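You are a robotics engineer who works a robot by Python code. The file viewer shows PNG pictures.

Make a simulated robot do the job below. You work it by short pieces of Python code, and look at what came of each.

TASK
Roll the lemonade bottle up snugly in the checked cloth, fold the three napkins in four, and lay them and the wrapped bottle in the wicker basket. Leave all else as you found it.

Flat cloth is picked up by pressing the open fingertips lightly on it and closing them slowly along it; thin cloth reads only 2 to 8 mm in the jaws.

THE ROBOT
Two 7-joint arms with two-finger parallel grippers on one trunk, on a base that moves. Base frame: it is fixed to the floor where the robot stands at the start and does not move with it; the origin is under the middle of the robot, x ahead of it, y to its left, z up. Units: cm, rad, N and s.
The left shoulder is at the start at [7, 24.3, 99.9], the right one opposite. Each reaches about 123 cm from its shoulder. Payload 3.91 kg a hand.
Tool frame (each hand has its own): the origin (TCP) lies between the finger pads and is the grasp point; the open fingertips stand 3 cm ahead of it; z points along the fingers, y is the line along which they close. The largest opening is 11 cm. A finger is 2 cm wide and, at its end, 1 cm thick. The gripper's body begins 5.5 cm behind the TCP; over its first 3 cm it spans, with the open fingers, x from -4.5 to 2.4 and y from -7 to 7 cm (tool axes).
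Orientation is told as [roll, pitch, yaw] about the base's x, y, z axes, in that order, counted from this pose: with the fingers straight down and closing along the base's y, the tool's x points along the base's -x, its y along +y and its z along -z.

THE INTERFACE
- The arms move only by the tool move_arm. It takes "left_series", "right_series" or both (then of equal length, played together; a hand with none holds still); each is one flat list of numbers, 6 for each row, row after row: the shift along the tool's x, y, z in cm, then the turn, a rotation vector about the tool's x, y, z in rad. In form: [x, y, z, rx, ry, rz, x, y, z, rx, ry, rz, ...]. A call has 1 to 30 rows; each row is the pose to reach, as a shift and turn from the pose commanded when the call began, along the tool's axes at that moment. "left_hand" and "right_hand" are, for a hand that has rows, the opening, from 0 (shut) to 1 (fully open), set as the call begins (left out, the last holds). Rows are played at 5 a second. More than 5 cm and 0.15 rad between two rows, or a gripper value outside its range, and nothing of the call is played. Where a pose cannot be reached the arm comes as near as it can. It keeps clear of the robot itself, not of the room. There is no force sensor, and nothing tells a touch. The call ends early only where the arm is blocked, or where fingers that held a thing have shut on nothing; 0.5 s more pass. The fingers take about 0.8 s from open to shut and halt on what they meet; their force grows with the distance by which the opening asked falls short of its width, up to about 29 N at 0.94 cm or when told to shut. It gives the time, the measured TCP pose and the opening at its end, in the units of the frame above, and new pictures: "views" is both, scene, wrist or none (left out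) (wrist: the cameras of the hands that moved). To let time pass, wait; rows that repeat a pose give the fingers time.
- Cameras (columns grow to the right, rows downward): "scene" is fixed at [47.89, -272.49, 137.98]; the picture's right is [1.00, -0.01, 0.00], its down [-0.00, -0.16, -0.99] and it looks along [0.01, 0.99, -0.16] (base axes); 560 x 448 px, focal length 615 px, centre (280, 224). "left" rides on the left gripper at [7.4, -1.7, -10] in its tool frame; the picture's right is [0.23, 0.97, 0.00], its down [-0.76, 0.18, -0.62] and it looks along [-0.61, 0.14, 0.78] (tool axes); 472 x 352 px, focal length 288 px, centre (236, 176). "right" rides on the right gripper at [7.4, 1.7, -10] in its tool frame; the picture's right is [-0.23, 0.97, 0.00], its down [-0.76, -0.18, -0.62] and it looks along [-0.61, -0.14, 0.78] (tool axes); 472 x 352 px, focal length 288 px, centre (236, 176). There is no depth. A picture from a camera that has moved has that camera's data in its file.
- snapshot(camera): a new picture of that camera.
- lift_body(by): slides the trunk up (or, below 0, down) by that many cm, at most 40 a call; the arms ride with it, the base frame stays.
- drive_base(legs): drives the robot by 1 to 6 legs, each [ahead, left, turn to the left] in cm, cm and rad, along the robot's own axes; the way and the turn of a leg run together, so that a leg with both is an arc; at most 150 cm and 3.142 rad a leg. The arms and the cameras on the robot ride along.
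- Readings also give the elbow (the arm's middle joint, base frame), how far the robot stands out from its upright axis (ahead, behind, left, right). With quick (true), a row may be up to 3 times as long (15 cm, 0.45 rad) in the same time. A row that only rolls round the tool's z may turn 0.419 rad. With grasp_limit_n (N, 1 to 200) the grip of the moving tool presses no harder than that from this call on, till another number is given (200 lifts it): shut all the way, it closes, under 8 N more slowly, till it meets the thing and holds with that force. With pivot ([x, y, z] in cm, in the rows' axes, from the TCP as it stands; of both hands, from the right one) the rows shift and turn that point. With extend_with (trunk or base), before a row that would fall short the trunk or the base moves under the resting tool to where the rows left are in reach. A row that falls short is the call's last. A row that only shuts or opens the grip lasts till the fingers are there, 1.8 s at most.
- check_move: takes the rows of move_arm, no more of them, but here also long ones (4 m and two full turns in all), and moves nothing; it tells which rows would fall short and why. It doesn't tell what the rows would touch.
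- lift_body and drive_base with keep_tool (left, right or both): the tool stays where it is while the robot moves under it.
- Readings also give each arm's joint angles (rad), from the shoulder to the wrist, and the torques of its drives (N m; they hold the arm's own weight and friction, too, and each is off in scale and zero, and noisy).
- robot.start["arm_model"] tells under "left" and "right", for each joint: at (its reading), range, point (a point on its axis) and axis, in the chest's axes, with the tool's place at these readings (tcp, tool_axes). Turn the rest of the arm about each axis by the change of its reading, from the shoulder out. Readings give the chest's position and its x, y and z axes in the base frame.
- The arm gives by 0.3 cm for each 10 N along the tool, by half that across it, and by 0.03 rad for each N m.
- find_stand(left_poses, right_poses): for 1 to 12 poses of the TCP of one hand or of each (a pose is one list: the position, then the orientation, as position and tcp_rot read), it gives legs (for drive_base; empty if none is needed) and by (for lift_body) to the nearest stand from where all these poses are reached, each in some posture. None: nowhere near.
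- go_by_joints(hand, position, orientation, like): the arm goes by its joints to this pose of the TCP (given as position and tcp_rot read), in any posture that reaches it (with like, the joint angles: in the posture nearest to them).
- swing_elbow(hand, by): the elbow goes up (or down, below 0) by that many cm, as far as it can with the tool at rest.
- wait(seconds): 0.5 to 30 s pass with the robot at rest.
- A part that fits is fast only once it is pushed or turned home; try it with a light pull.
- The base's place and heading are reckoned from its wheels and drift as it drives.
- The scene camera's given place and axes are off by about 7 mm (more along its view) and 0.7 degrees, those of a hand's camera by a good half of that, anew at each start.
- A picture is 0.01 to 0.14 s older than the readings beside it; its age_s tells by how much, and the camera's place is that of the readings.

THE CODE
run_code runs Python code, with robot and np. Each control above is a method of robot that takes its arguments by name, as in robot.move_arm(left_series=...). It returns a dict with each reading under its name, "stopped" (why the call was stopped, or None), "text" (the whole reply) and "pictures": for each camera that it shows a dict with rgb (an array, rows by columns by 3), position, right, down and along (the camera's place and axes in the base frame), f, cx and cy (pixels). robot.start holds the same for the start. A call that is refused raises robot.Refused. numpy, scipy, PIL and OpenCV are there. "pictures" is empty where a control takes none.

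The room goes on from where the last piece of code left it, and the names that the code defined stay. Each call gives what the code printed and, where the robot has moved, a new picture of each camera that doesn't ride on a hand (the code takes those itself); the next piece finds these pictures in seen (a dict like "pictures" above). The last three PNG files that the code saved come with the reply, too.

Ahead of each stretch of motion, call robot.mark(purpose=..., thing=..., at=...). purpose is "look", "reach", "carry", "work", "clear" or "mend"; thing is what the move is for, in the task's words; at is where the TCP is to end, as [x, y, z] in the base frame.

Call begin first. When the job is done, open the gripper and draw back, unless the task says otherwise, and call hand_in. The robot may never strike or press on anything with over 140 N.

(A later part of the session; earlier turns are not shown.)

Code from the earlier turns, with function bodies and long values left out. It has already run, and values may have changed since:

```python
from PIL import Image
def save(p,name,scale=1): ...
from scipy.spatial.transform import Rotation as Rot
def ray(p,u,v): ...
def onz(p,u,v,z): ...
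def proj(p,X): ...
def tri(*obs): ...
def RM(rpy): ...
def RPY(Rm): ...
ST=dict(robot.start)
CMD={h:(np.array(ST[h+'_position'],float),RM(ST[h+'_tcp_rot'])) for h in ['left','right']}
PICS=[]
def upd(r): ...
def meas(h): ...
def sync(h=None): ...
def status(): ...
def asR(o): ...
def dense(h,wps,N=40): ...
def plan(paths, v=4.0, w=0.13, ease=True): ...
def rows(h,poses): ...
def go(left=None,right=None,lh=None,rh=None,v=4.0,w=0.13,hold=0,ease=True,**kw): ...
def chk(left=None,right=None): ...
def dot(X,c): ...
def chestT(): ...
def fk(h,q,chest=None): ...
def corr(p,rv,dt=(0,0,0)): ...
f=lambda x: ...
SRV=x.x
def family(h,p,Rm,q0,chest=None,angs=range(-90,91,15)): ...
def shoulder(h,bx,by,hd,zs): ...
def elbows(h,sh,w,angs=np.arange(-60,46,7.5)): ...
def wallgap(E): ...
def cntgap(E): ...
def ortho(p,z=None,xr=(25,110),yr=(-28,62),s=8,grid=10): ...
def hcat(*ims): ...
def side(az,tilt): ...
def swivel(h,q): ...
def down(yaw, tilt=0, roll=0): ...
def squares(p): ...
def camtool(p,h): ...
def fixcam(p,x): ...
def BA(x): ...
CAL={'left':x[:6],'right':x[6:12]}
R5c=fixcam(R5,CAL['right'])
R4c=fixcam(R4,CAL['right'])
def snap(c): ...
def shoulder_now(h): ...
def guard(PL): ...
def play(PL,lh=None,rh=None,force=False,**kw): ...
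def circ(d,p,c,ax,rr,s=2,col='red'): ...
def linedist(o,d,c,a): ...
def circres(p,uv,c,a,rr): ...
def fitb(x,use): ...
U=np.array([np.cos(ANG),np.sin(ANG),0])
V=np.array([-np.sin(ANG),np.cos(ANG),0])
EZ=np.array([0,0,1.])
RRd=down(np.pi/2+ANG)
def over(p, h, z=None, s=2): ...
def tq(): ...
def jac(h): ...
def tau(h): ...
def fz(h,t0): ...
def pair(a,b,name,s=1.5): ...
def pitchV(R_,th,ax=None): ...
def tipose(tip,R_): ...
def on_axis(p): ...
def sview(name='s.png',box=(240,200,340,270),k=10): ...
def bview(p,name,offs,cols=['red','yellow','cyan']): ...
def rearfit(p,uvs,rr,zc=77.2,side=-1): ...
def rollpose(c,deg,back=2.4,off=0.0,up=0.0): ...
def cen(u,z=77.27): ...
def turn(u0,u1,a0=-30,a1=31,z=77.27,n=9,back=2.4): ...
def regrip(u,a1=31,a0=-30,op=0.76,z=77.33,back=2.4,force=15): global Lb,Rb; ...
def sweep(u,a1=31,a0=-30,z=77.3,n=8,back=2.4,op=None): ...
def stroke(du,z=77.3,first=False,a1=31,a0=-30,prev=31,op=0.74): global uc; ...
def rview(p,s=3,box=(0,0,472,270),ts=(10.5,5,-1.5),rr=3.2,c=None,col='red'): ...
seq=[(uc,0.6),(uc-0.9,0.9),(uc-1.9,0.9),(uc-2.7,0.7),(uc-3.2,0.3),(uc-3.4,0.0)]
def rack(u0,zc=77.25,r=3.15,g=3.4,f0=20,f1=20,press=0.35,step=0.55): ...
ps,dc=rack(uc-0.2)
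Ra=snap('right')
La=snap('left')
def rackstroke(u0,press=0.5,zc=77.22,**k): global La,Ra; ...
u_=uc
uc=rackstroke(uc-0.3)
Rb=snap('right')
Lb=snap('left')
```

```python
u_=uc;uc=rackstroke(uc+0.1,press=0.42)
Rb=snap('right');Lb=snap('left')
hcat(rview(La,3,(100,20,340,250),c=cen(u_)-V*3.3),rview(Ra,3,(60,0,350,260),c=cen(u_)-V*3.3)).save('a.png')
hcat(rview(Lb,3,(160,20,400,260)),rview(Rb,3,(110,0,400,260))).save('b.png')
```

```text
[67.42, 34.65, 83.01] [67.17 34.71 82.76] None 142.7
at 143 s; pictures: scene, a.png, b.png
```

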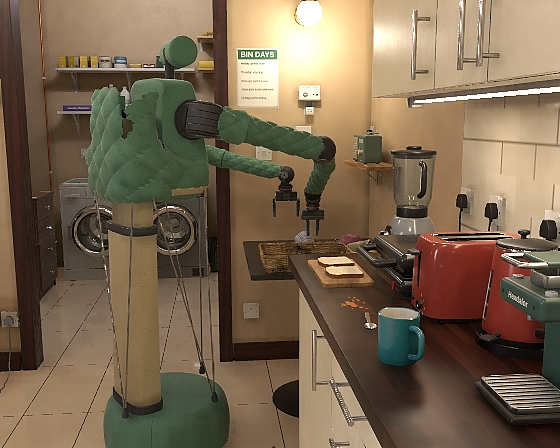

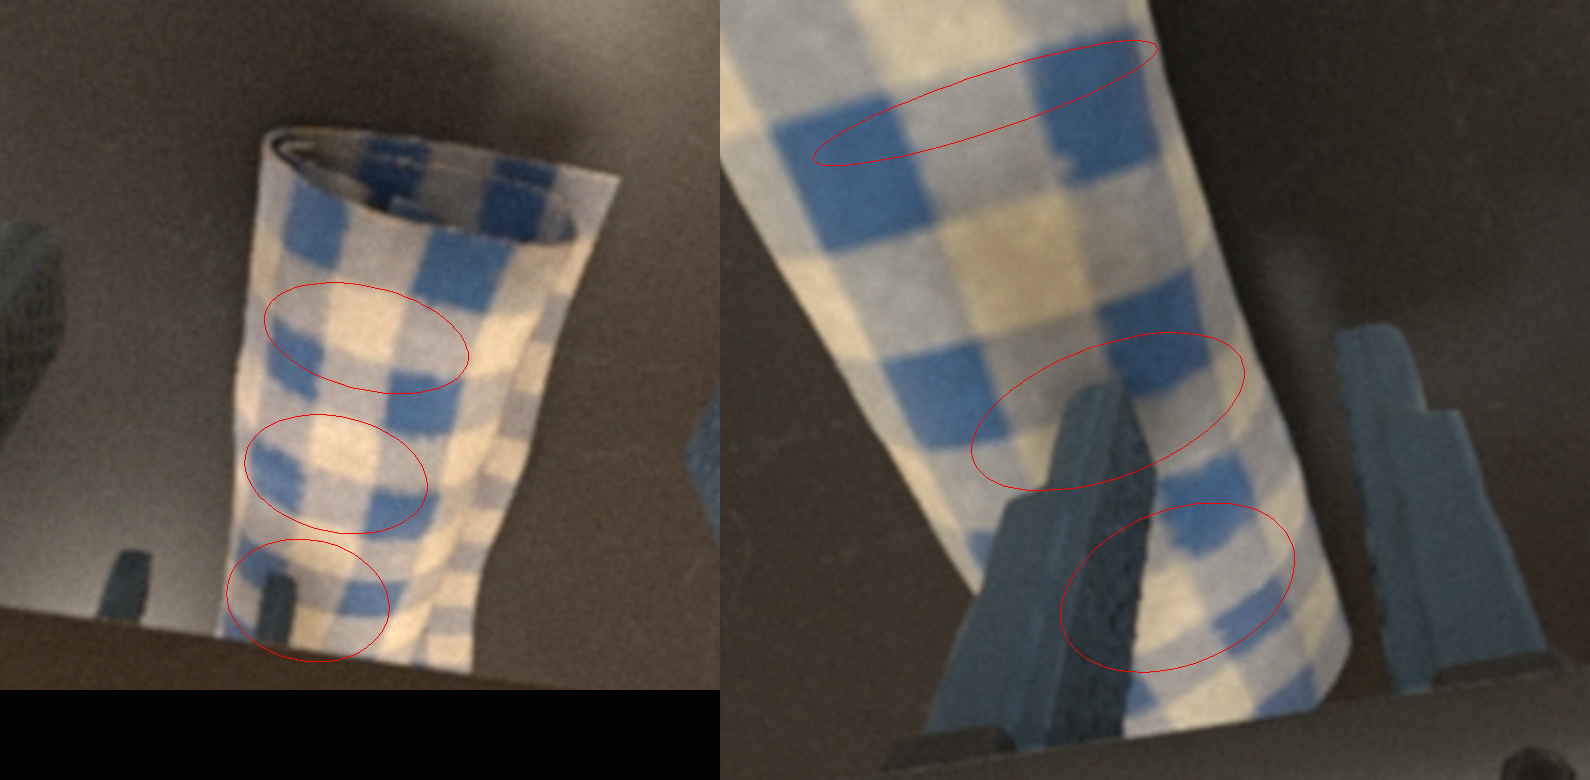

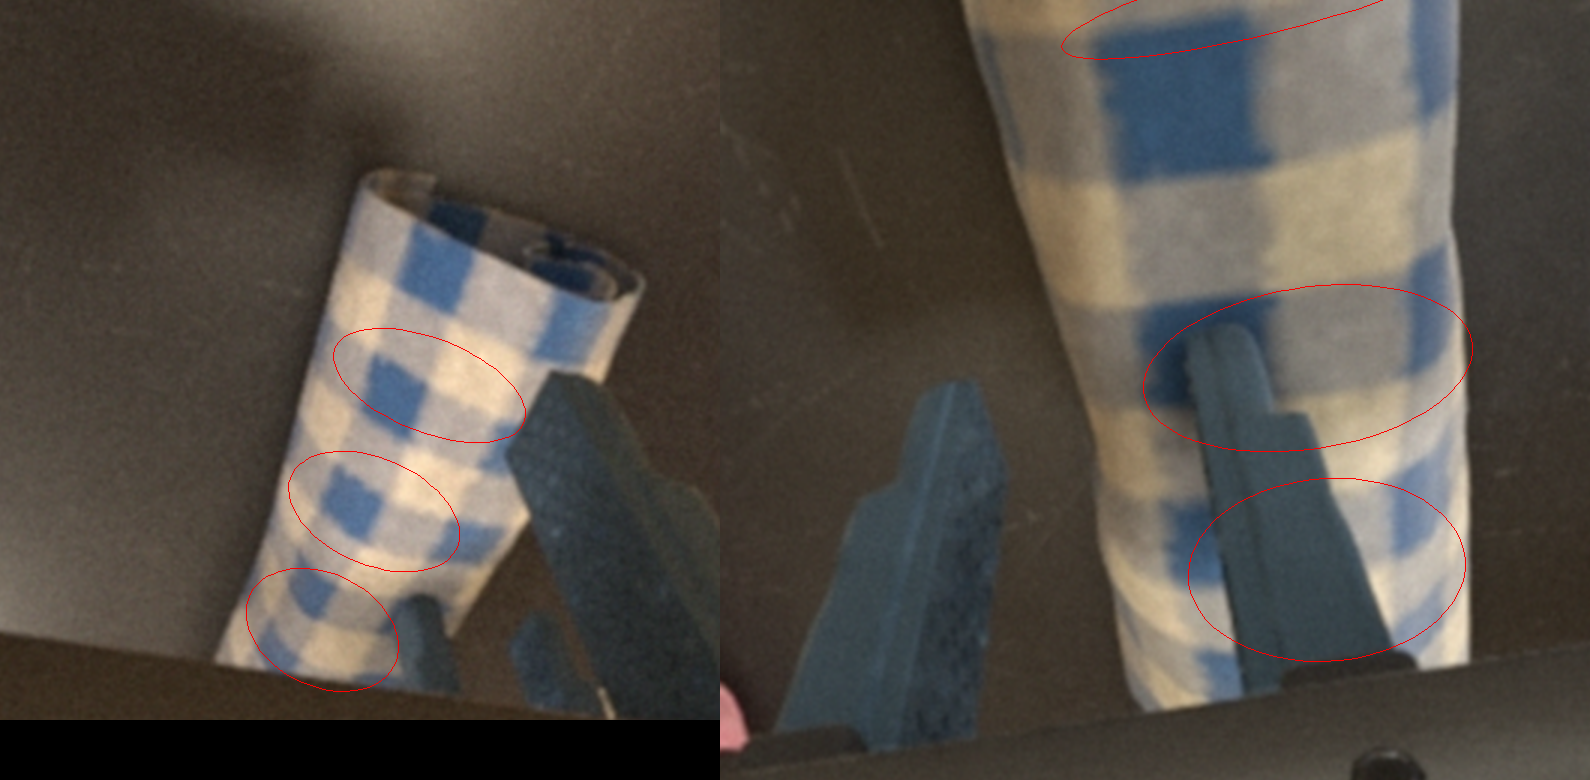

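```python
u_=uc;uc=rackstroke(uc+0.3,press=0.42)
p0=CMD['right'][0]
robot.mark(purpose='reach',thing='wrapped bottle',at=rollpose(cen(uc+0.4),0,2.0)[0].tolist())
r=play({'right':[(p0+EZ*1.4,RRd),(cen(uc+2.5,85.3),RRd)]},verbose=False)
r=play({'right':[(cen(uc+1.2,85.6),RRd),(cen(uc+0.4,85.6),RRd)]},rh=1.0)
Rb=snap('right');Lb=snap('left')
hcat(rview(Lb,3,(180,20,420,270)),rview(Rb,3,(90,0,400,260))).save('b.png')
hcat(ortho(R4c,z=74.9,xr=(38,88),yr=(-24,14),s=14,grid=5),ortho(R4c,z=83,xr=(38,88),yr=(-24,14),s=14,grid=5)).save('a.png')
print('rim corner',tri((R5c,303,59),(R4c,219,219)))
ortho(R5c,z=83,xr=(38,88),yr=(-24,14),s=14,grid=5).save('c.png')
```

```text
[75.34, 35.53, 83.14] [75.23 35.48 82.76] None 148.6
left [54.15, 46.64, 90.95] [-0.002, 0.0, -1.477] open 10.96 elbow [5.1, 52.6, 122.8] q [1.2, 0.74, -1.54, 1.57, 1.28, -1.35, -1.26]
right [71.98, 35.18, 85.48] [-0.002, 0.0, 1.665] open 11.0 elbow [69.0, -11.0, 126.8] q [1.39, 0.2, -1.94, 1.12, 1.56, -1.12, -0.06]
t 150.6 stopped None chest [3.57, -20.48, 137.93] base [2.47, -21.62, 0.646] out [96.0, 27.0, 66.0, 41.0]
guard {'right': (35.9, 93.2)}
rim corner (array([80.22,  9.31, 80.97]), [array([-0.2,  0.2]), array([-0.1,  0.1])])
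at 151 s; pictures: scene, b.png, a.png, c.png
```

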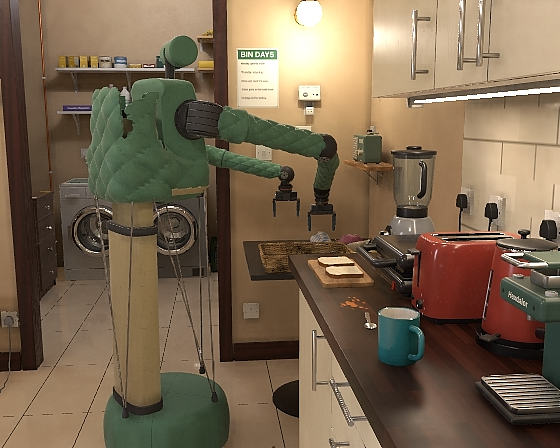

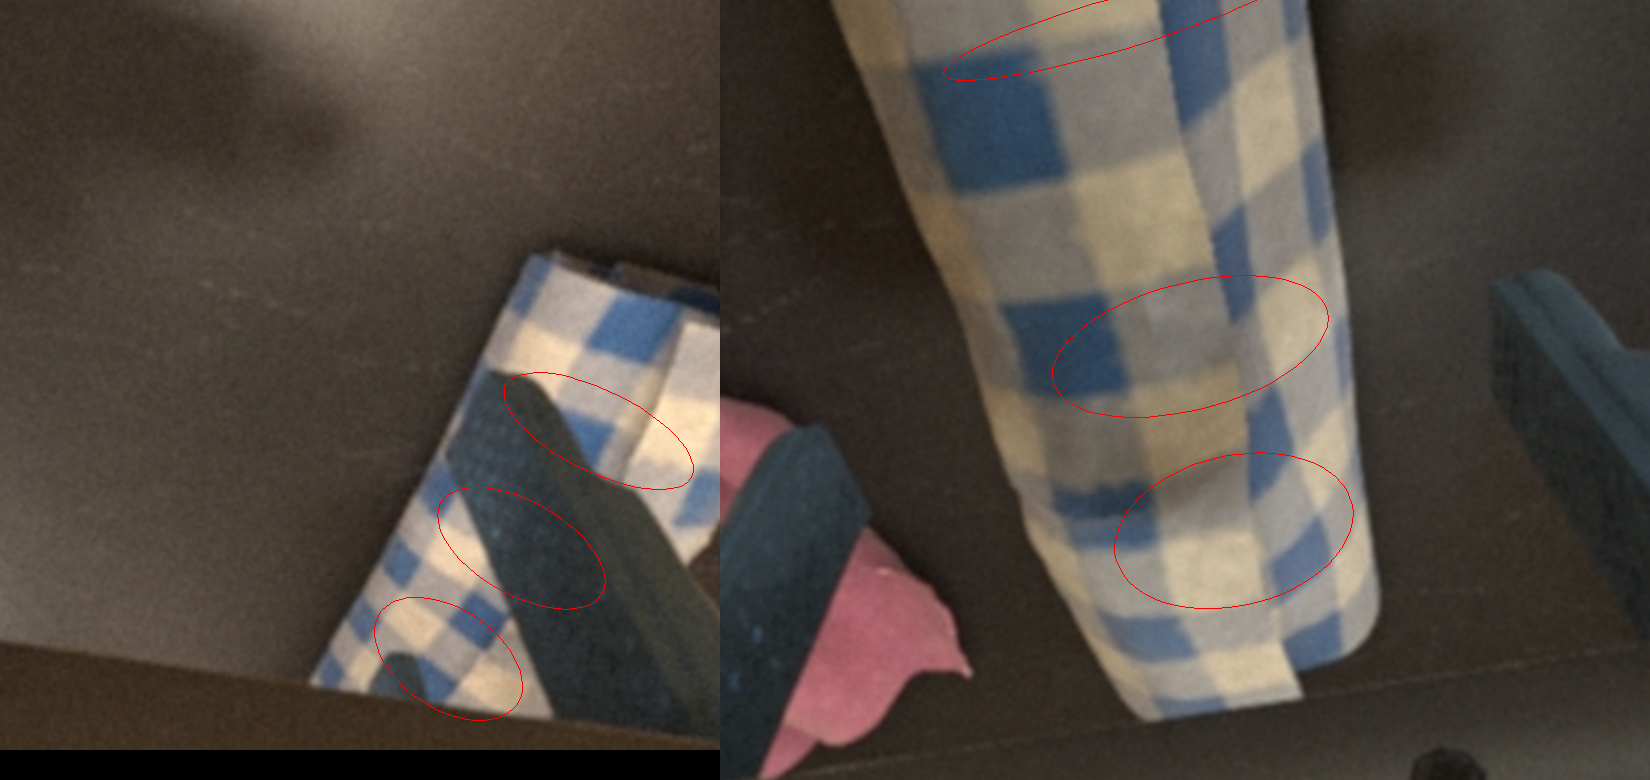

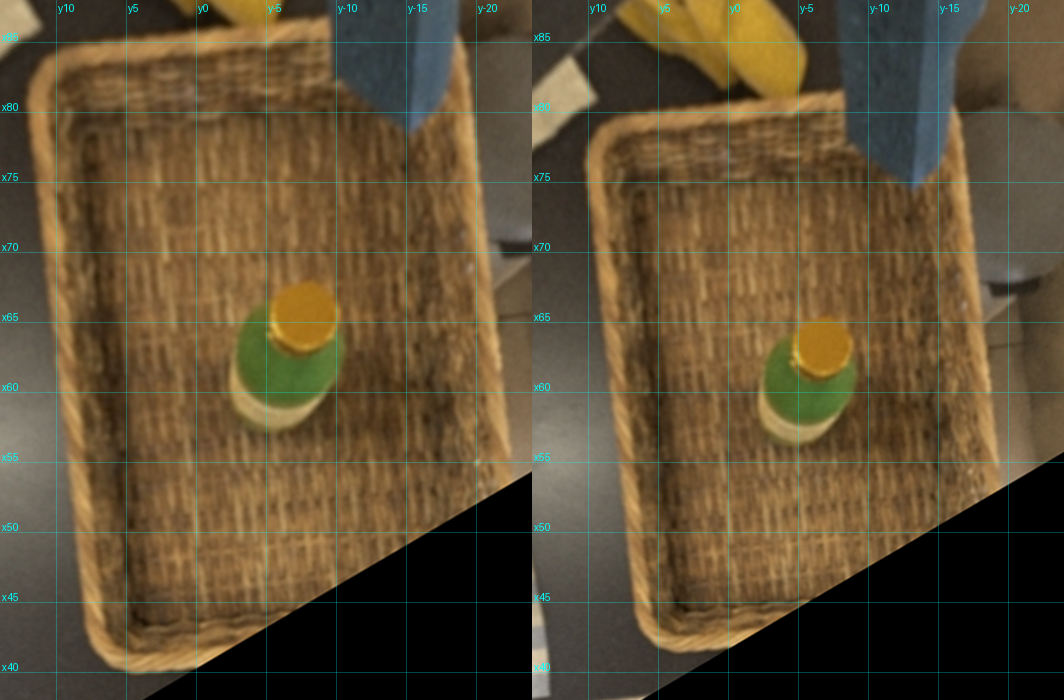

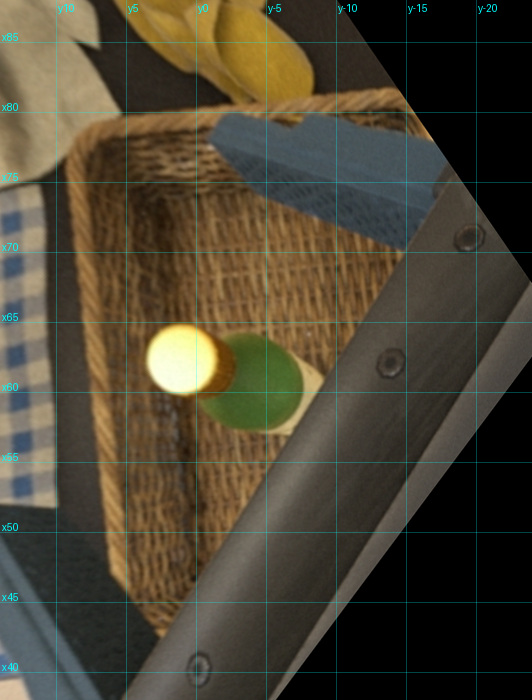

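```python
c=cen(uc+0.1,77.35)
r=play({'right':[rollpose(c+U*0.3,0,b) for b in(6.5,4.6,3.0,2.0)]},verbose=False)
r=play({'right':[rollpose(c,0,2.0)]},rh=0,grasp_limit_n=20,verbose=False);print('grip',ST['right_opening'])
Ra=snap('right')
Rk=down(np.radians(6.0));Pk=np.array([63.3,-10.5,74.8+3.3+2.0])
p0=CMD['right'][0]
wp=[(p0+EZ*5,RRd),([70,26,92],down(np.radians(80))),([67,10,95],down(np.radians(45))),([64,-5,94],down(np.radians(14))),(Pk+EZ*9,Rk)]
print(guard(plan({'right':wp})))
if ST['right_opening']>6.0:
    robot.mark(purpose='carry',thing='wrapped bottle',at=Pk.tolist())
    r=go(right=wp,v=3.0,w=0.11)
Rb=snap('right');pair(Ra,Rb,'a.png');sview(box=(250,190,360,280),k=9)
```

```text
grip 7.64
{'right': (3.8, 94.0)}
left [54.23, 46.46, 91.02] [-0.002, 0.002, -1.477] open 10.96 elbow [5.3, 52.7, 123.2] q [1.22, 0.74, -1.57, 1.57, 1.3, -1.34, -1.26]
right [63.48, -10.54, 88.98] [0.004, 0.0, 0.108] open 6.17 elbow [74.0, -53.4, 132.8] q [1.48, 1.01, -2.12, 2.16, 1.13, -1.09, 1.81]
t 158.9 stopped None chest [3.61, -21.03, 137.6] base [2.47, -21.63, 0.646] out [89.0, 27.0, 66.0, 78.0]
guard {'right': (3.8, 94.2)}
at 159 s; pictures: scene, a.png, s.png
```

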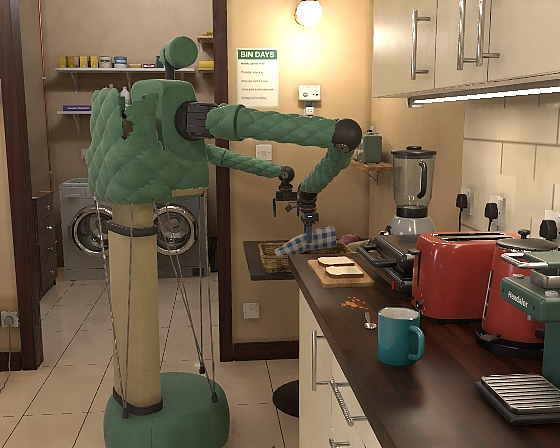

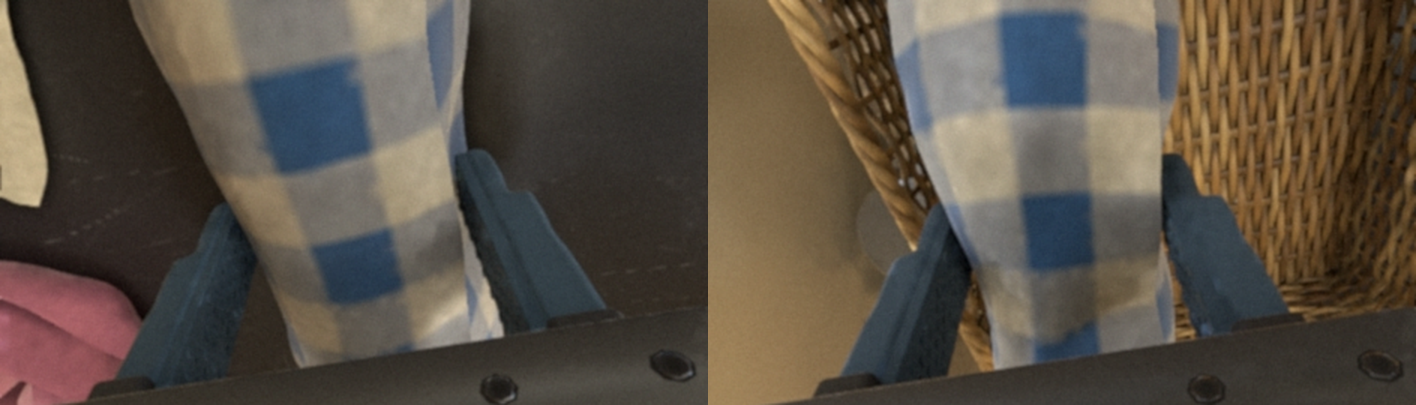

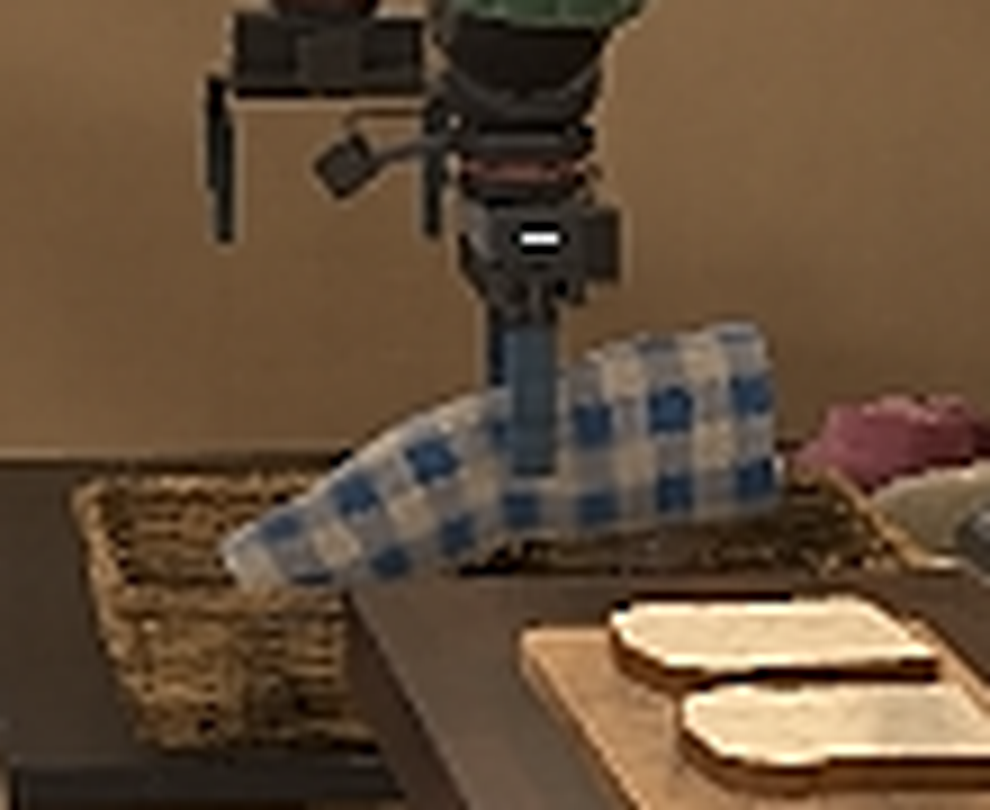

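```python
ck=np.array([63.6,-10.2,78.05]);Rk2=down(np.radians(6.0),-0.17)
print(Rk2[:,2])
T0={'right':tau('right')}
r=go(right=[(ck+EZ*4.5-Rk2[:,2]*2,Rk2),(ck+EZ*1.0-Rk2[:,2]*2,Rk2)],v=1.8,w=0.06,verbose=False)
print(ST['right_position'],CMD['right'][0].round(2),fz('right',T0['right']))
r=play({'right':[(ck+EZ*h-Rk2[:,2]*2,Rk2) for h in(0.45,0.0)]})
print(ST['right_position'],CMD['right'][0].round(2),fz('right',T0['right']))
Rb=snap('right');save(Rb,'r.png',2);sview(box=(250,190,360,280),k=9)
```

```text
[-0.16825555 -0.01768437 -0.98558477]
[64.15, -10.14, 81.35] [ 63.94 -10.16  81.02] 8.625912958438748
left [54.19, 46.5, 91.01] [-0.002, 0.002, -1.477] open 10.96 elbow [5.4, 52.7, 123.2] q [1.22, 0.73, -1.57, 1.56, 1.3, -1.34, -1.26]
right [64.16, -10.15, 80.31] [0.005, 0.175, 0.108] open 6.17 elbow [74.3, -50.4, 128.7] q [1.36, 0.94, -2.12, 1.96, 1.32, -0.96, 1.62]
t 161.9 stopped None chest [3.5, -21.01, 137.71] base [2.47, -21.62, 0.646] out [89.0, 27.0, 66.0, 76.0]
guard {'right': (3.9, 64.9)}
[64.16, -10.15, 80.31] [ 63.94 -10.16  80.02] 7.19621624708664
at 162 s; pictures: scene, r.png, s.png
```

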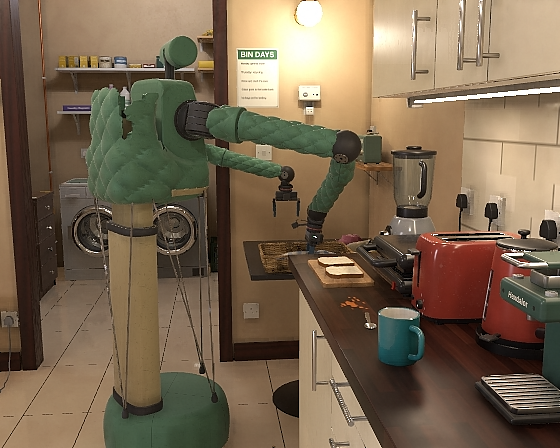

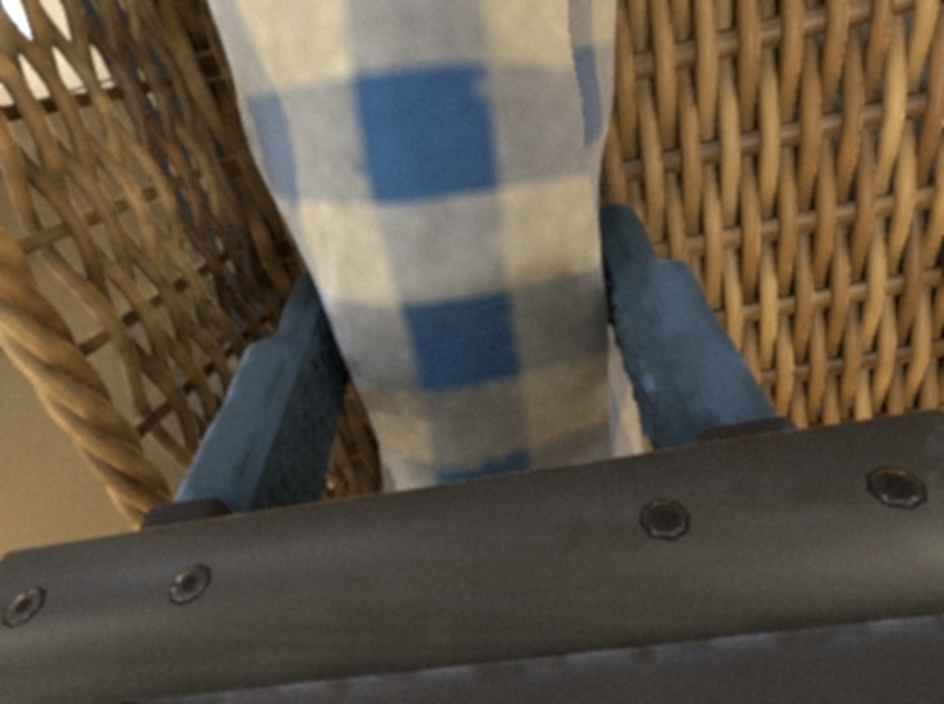

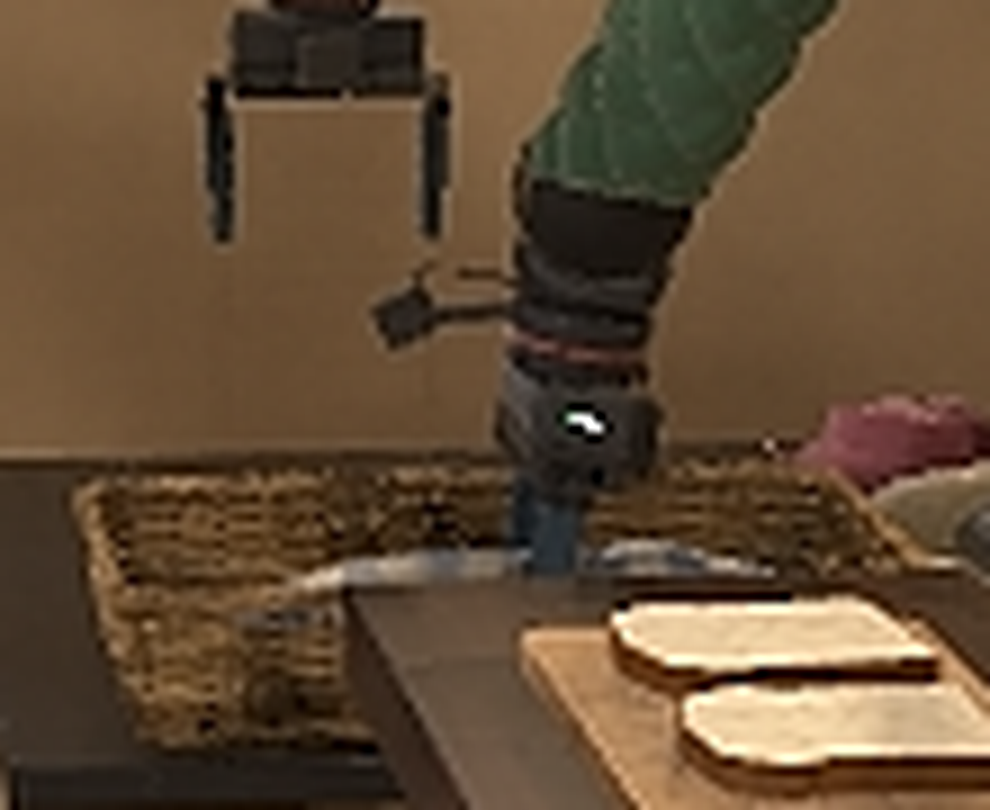

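```python
r=play({'right':[(ck-EZ*0.35-Rk2[:,2]*2,Rk2)]},verbose=False)
print(ST['right_position'],CMD['right'][0].round(2),fz('right',T0['right']))
robot.mark(purpose='clear',thing='wrapped bottle',at=[66,-6,100])
r=play({'right':[CMD['right']]},rh=0.76,grasp_limit_n=200,verbose=False);print(ST['right_opening'],ST['right_position'])
Ra=snap('right')
p0=CMD['right'][0]
r=go(right=[(p0+EZ*7+V*0.3,Rk2),(p0+EZ*15+V*2.5-U*3,down(np.radians(10),-0.1))],v=3)
Rb=snap('right');pair(Ra,Rb,'a.png')
```

```text
[64.14, -10.15, 80.09] [ 63.94 -10.16  79.67] 8.643189285516101
8.38 [64.1, -10.21, 79.59]
left [54.23, 46.49, 91.0] [-0.002, 0.002, -1.477] open 10.96 elbow [5.4, 52.7, 123.2] q [1.22, 0.73, -1.57, 1.56, 1.3, -1.34, -1.26]
right [60.88, -8.0, 94.57] [0.004, 0.103, 0.178] open 8.38 elbow [74.7, -51.9, 135.2] q [1.55, 0.98, -2.08, 2.2, 1.33, -1.14, 1.71]
t 165.5 stopped None chest [3.58, -20.99, 137.77] base [2.47, -21.62, 0.646] out [89.0, 27.0, 66.0, 77.0]
guard {'right': (3.2, 64.1)}
at 166 s; pictures: scene, a.png
```

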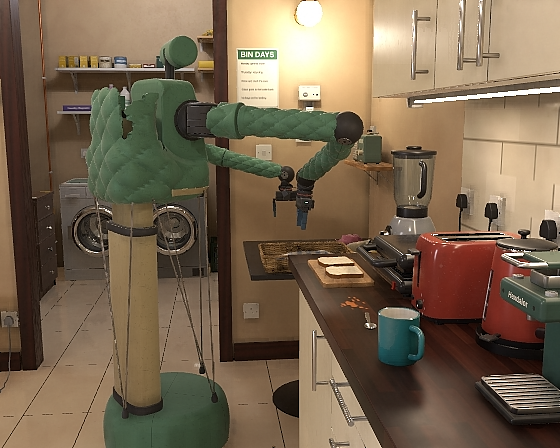

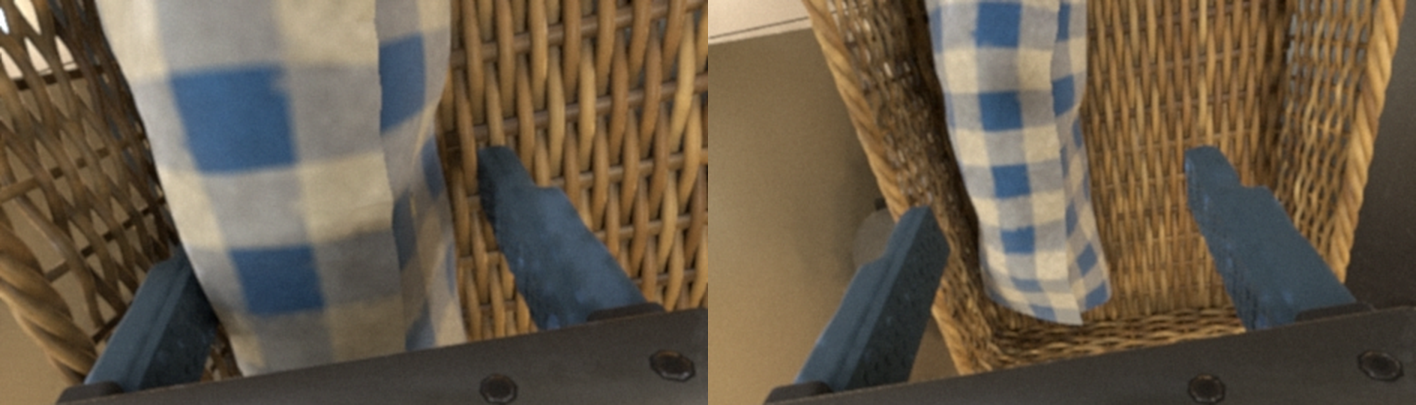

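```python
robot.mark(purpose='reach',thing='white napkin',at=[77,10,97])
lwp=[([67,37,110],down(0.0))];rwp=[([70,9,111],down(0.1))]
print(guard(plan({'left':lwp,'right':rwp})))
r=go(left=lwp,right=rwp,lh=1.0,rh=1.0)
if not ST['stopped']:
    r=robot.lift_body(by=-13);upd(r);sync();status()
if not ST['stopped']:
    hd=ST['robot x, y, heading'][2]
    r=robot.drive_base(legs=[[6*np.cos(hd),-6*np.sin(hd),0]]);upd(r);sync();status()
LN=snap('left');RN=snap('right');save(LN,'l.png',2);save(RN,'r.png',2)
```

```text
{'left': (3.2, 81.6), 'right': (3.7, 66.0)}
left [67.16, 36.92, 109.98] [0.003, 0.005, 0.0] open 10.96 elbow [17.8, 49.2, 127.4] q [1.34, 0.51, -1.38, 1.52, 1.35, -1.64, 0.34]
right [70.21, 8.89, 110.91] [0.002, 0.002, 0.103] open 10.98 elbow [76.5, -39.9, 143.1] q [1.73, 0.76, -1.9, 1.94, 1.59, -1.31, 1.7]
t 169.1 stopped None chest [3.77, -20.9, 137.8] base [2.47, -21.62, 0.646] out [93.0, 27.0, 56.0, 68.0]
guard {'left': (3.2, 81.6), 'right': (3.7, 66.0)}
left [66.97, 36.94, 97.0] [0.005, 0.004, 0.0] open 10.96 elbow [17.7, 49.2, 114.5] q [1.34, 0.51, -1.38, 1.52, 1.35, -1.63, 0.34]
right [70.08, 8.85, 97.92] [0.002, 0.002, 0.103] open 10.98 elbow [76.5, -39.7, 130.3] q [1.73, 0.76, -1.91, 1.94, 1.59, -1.31, 1.7]
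t 171.2 stopped None chest [3.59, -21.0, 124.9] base [2.47, -21.62, 0.646] out [93.0, 27.0, 56.0, 68.0]
left [73.18, 36.72, 96.98] [0.003, 0.002, -0.003] open 10.96 elbow [23.8, 49.1, 114.5] q [1.34, 0.51, -1.38, 1.52, 1.35, -1.63, 0.34]
right [76.16, 8.65, 97.9] [0.002, 0.002, 0.099] open 10.98 elbow [82.4, -40.0, 130.3] q [1.73, 0.76, -1.91, 1.94, 1.59, -1.31, 1.7]
t 173.0 stopped None chest [9.59, -21.03, 124.91] base [8.25, -21.75, 0.646] out [93.0, 27.0, 56.0, 68.0]
at 173 s; pictures: scene, l.png, r.png
```

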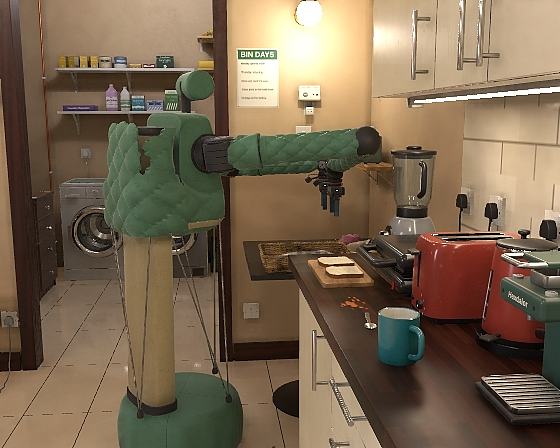

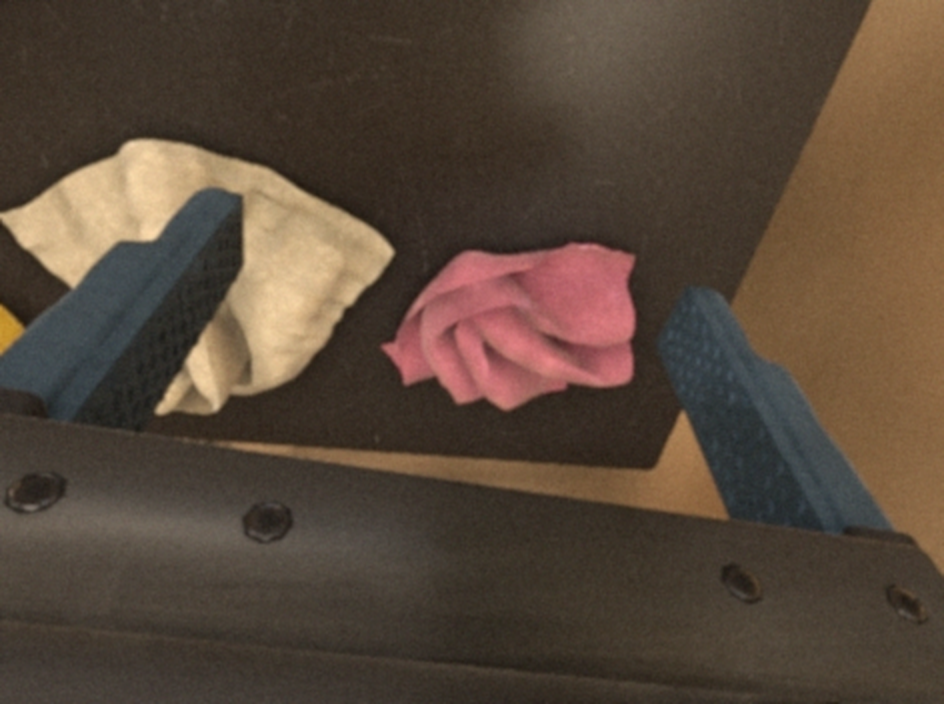

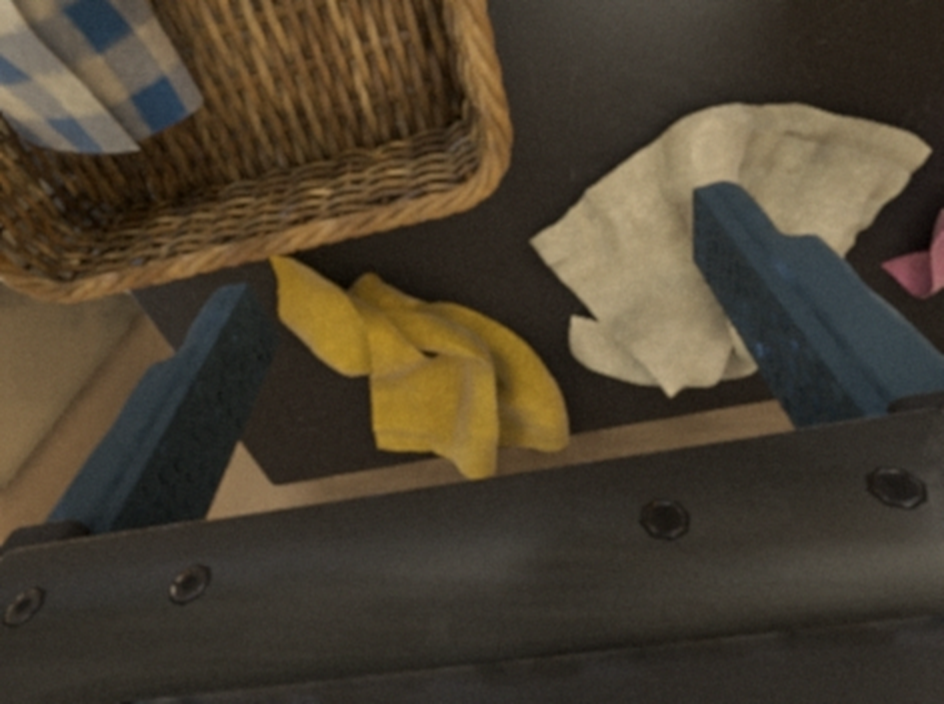

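```python
def snapavg(c,n=5):
    ps=[robot.snapshot(camera=c)['pictures'][c] for _ in range(n)]
    p=dict(ps[-1]);p['rgb']=np.mean([q['rgb'].astype(float) for q in ps],0).round().astype(np.uint8)
    p=fixcam(p,CAL[c]) if c in CAL else corr(p,SRV);PICS.append((c,p));return p
LN=snapavg('left');RN=snapavg('right');ZT=74.25
hcat(ortho(LN,xr=(76,108),yr=(6,56),s=16,grid=5),ortho(RN,xr=(76,108),yr=(-12,38),s=16,grid=5)).save('a.png')
Image.fromarray(LN['rgb']).crop((180,110,330,215)).resize((1200,840),Image.BICUBIC).save('b.png')
Image.fromarray(RN['rgb']).crop((125,120,295,245)).resize((1190,875),Image.BICUBIC).save('c.png')
print('white L corner',tri((LN,197.5,126),(RN,466,75.5)))
print('white R corner',tri((LN,0,107),(RN,265,120.5)))
print('pink tip',tri((LN,190.5,173.5),(RN,440.5,132.5)))
```

```text
white L corner (array([83.47, 34.38, 75.28]), [array([-0. ,  0.7]), array([-0.1, -0.7])])
white R corner (array([86.1 , 11.36, 75.08]), [array([0. , 0.5]), array([-0.1, -0.5])])
pink tip (array([91.54, 34.43, 74.41]), [array([ 0. , -0.2]), array([0.1, 0.2])])
at 173 s; pictures: a.png, b.png, c.png
```

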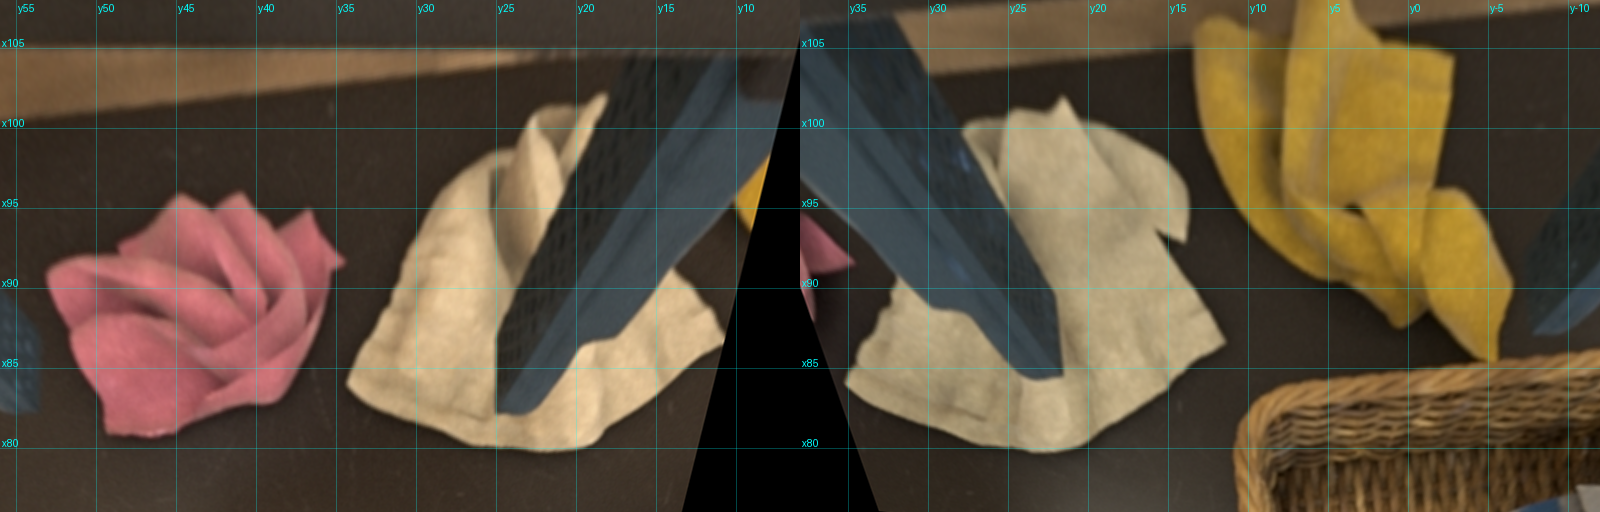

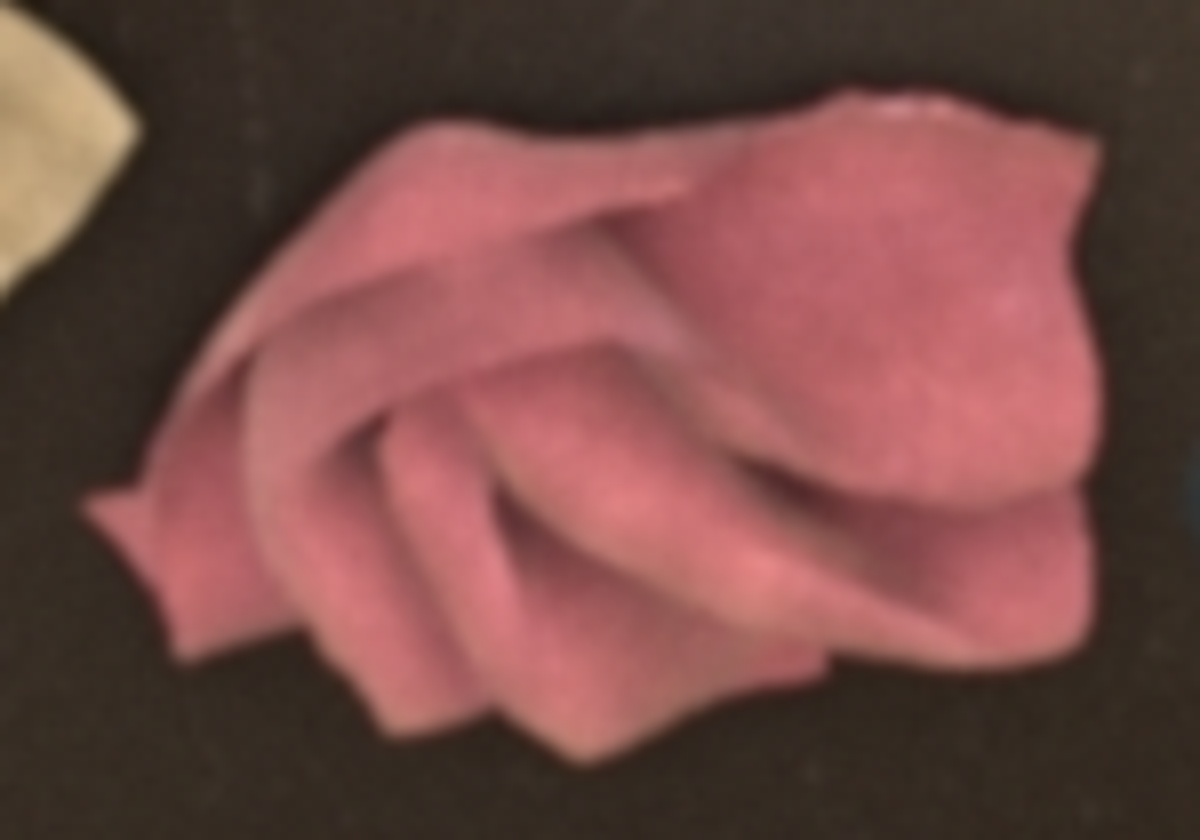

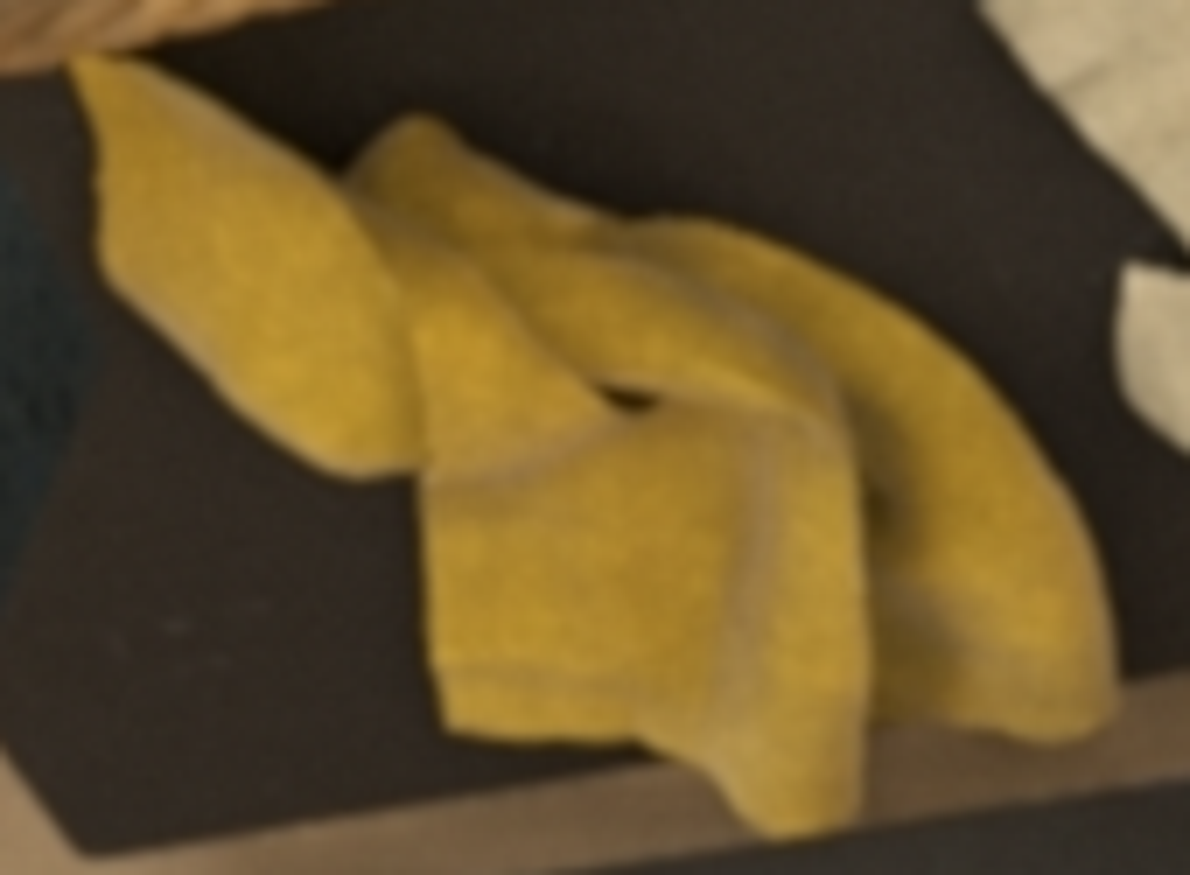

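```python
def az(d): return np.array([np.cos(np.radians(d)),np.sin(np.radians(d)),0])
def hl(a): return down(np.radians(a-90))   # left hand, closing along azimuth a, camera to the left of it
def hr(a): return down(np.radians(a+90))   # right hand, camera to the right of it
pl=np.array([83.9,34.7,0])+az(-26)*3.1+np.array([-.4,-.92,0])*1.7
pr=np.array([86.5,11.2,0])+az(33)*3.1+np.array([-.61,.79,0])*1.7
aL,aR=-18,24
lwp=[(pl+[-2,1,88],hl(aL+15)),(pl+EZ*80,hl(aL))];rwp=[(pr+[-1,0,89],hr(aR-15)),(pr+EZ*80,hr(aR))]
print(pl,pr,guard(plan({'left':lwp,'right':rwp})));r=chk(lwp,rwp)
if 'every row' in r['text']:
    robot.mark(purpose='reach',thing='white napkin, two corners',at=(pr+EZ*77).tolist())
    r=go(left=lwp,right=rwp,lh=0.42,rh=0.42,w=0.14)
    La=snap('left');Ra=snap('right');hcat(over(La,'left').crop((150,0,850,520)),over(Ra,'right').crop((100,0,800,520))).save('a.png')
```

```text
[86.00626154 31.77704944  0.        ] [88.06287876 14.23138101  0.        ] {'left': (7.8, 94.7), 'right': (4.8, 82.2)}
every row is in reach
left [86.07, 31.76, 80.0] [0.002, 0.002, -1.881] open 4.66 elbow [36.4, 38.6, 109.6] q [1.29, 0.2, -1.56, 1.05, 1.34, -1.39, -1.66]
right [88.04, 14.27, 80.01] [0.002, -0.002, 1.993] open 4.64 elbow [82.3, -31.8, 120.5] q [1.51, 0.61, -1.95, 1.5, 1.54, -1.14, -0.44]
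t 177.0 stopped None chest [9.71, -21.03, 124.53] base [8.24, -21.75, 0.646] out [102.0, 27.0, 40.0, 62.0]
guard {'left': (7.8, 94.7), 'right': (4.8, 82.2)}
at 177 s; pictures: scene, a.png
```

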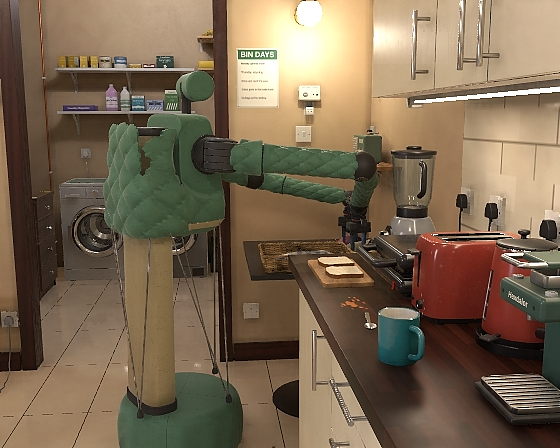

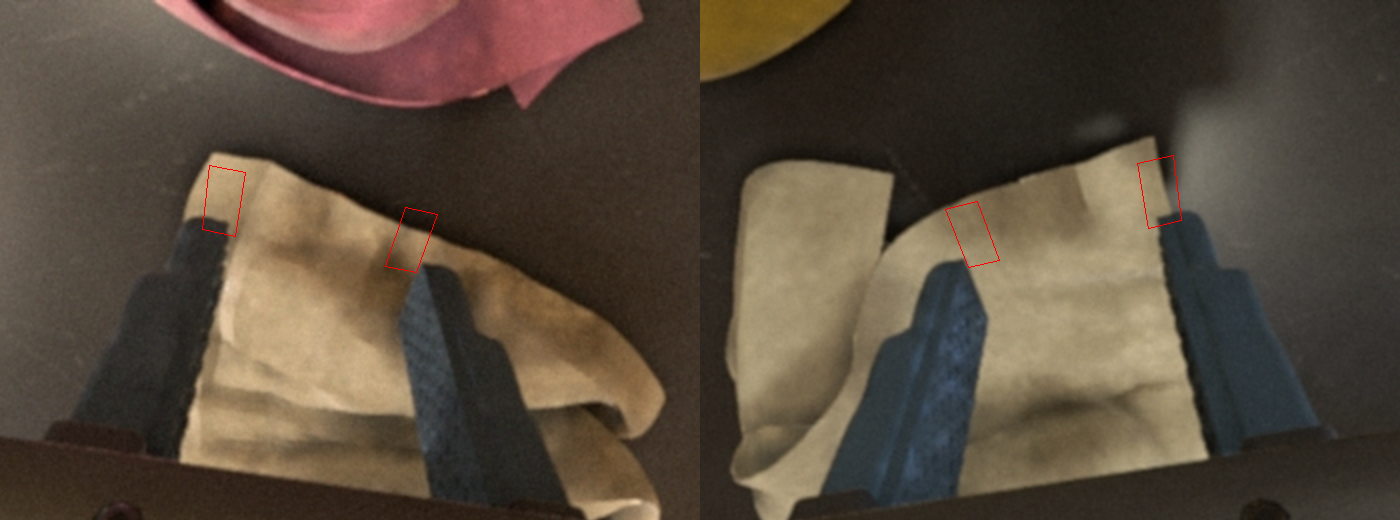

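```python
def press(T,z0=76.85,want=0.38,**kw):
    # T: hand -> (xy, R). go down till the arm gives a little
    zz={h:z0 for h in T};n=max(int(np.ceil(max(np.linalg.norm(CMD[h][0]-np.r_[T[h][0][:2],z0]) for h in T)/1.2)),1)
    ss=np.sin(np.linspace(0,np.pi/2,n+2)[1:])
    PL={}
    for h in T:
        p0,R_=CMD[h];p1=np.r_[T[h][0][:2],z0];rv=Rot.from_matrix(R_.T@T[h][1]).as_rotvec()
        PL[h]=[(np.r_[p0[:2]+(p1[:2]-p0[:2])*min(1,s*1.35),p0[2]+(z0-p0[2])*s],R_@Rot.from_rotvec(rv*min(1,s*1.35)).as_matrix()) for s in ss]
    r=play(PL,verbose=False,**kw)
    for it in range(3):
        dev={h:ST[h+'_position'][2]-CMD[h][0][2] for h in T};print('z',{h:(ST[h+'_position'][2],round(dev[h],2)) for h in T})
        PL={h:[(CMD[h][0]-EZ*(want-dev[h]+(0.1 if dev[h]<0.12 else 0)),CMD[h][1])] for h in T if dev[h]<want-0.14 or dev[h]>want+0.35}
        if not PL or ST['stopped']: break
        r=play(PL,verbose=False)
def grip(hands,val,n=1,limit=None,shift=None):
    PL={h:[(CMD[h][0]+(shift[h]*(i+1)/n if shift else 0),CMD[h][1]) for i in range(n)] for h in hands}
    kw={} if limit is None else {'grasp_limit_n':limit}
    r=play(PL,lh=val if 'left' in hands else None,rh=val if 'right' in hands else None,verbose=False,**kw)
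    print('open',{h:ST[h+'_opening'] for h in hands},ST['time_s']);return r
def both(name='a.png'):
    global La,Ra
    La=snap('left');Ra=snap('right');pair(La,Ra,name)
pl=pl-hl(aL)[:,0]*0.7-az(aL)*0.3;pr=pr-hr(aR)[:,0]*0.4+az(aR)*0.1
press({'left':(pl,hl(aL)),'right':(pr,hr(aR))})
robot.mark(purpose='work',thing='white napkin, pinch the corners',at=CMD['right'][0].tolist())
grip(['left','right'],0.2,limit=7.9);both()
```

```text
z {'left': (77.12, np.float64(0.27)), 'right': (77.05, np.float64(0.2))}
z {'left': (77.12, np.float64(0.27)), 'right': (77.04, np.float64(0.37))}
open {'left': 2.06, 'right': 2.14} 181.3
at 181 s; pictures: scene, a.png
```

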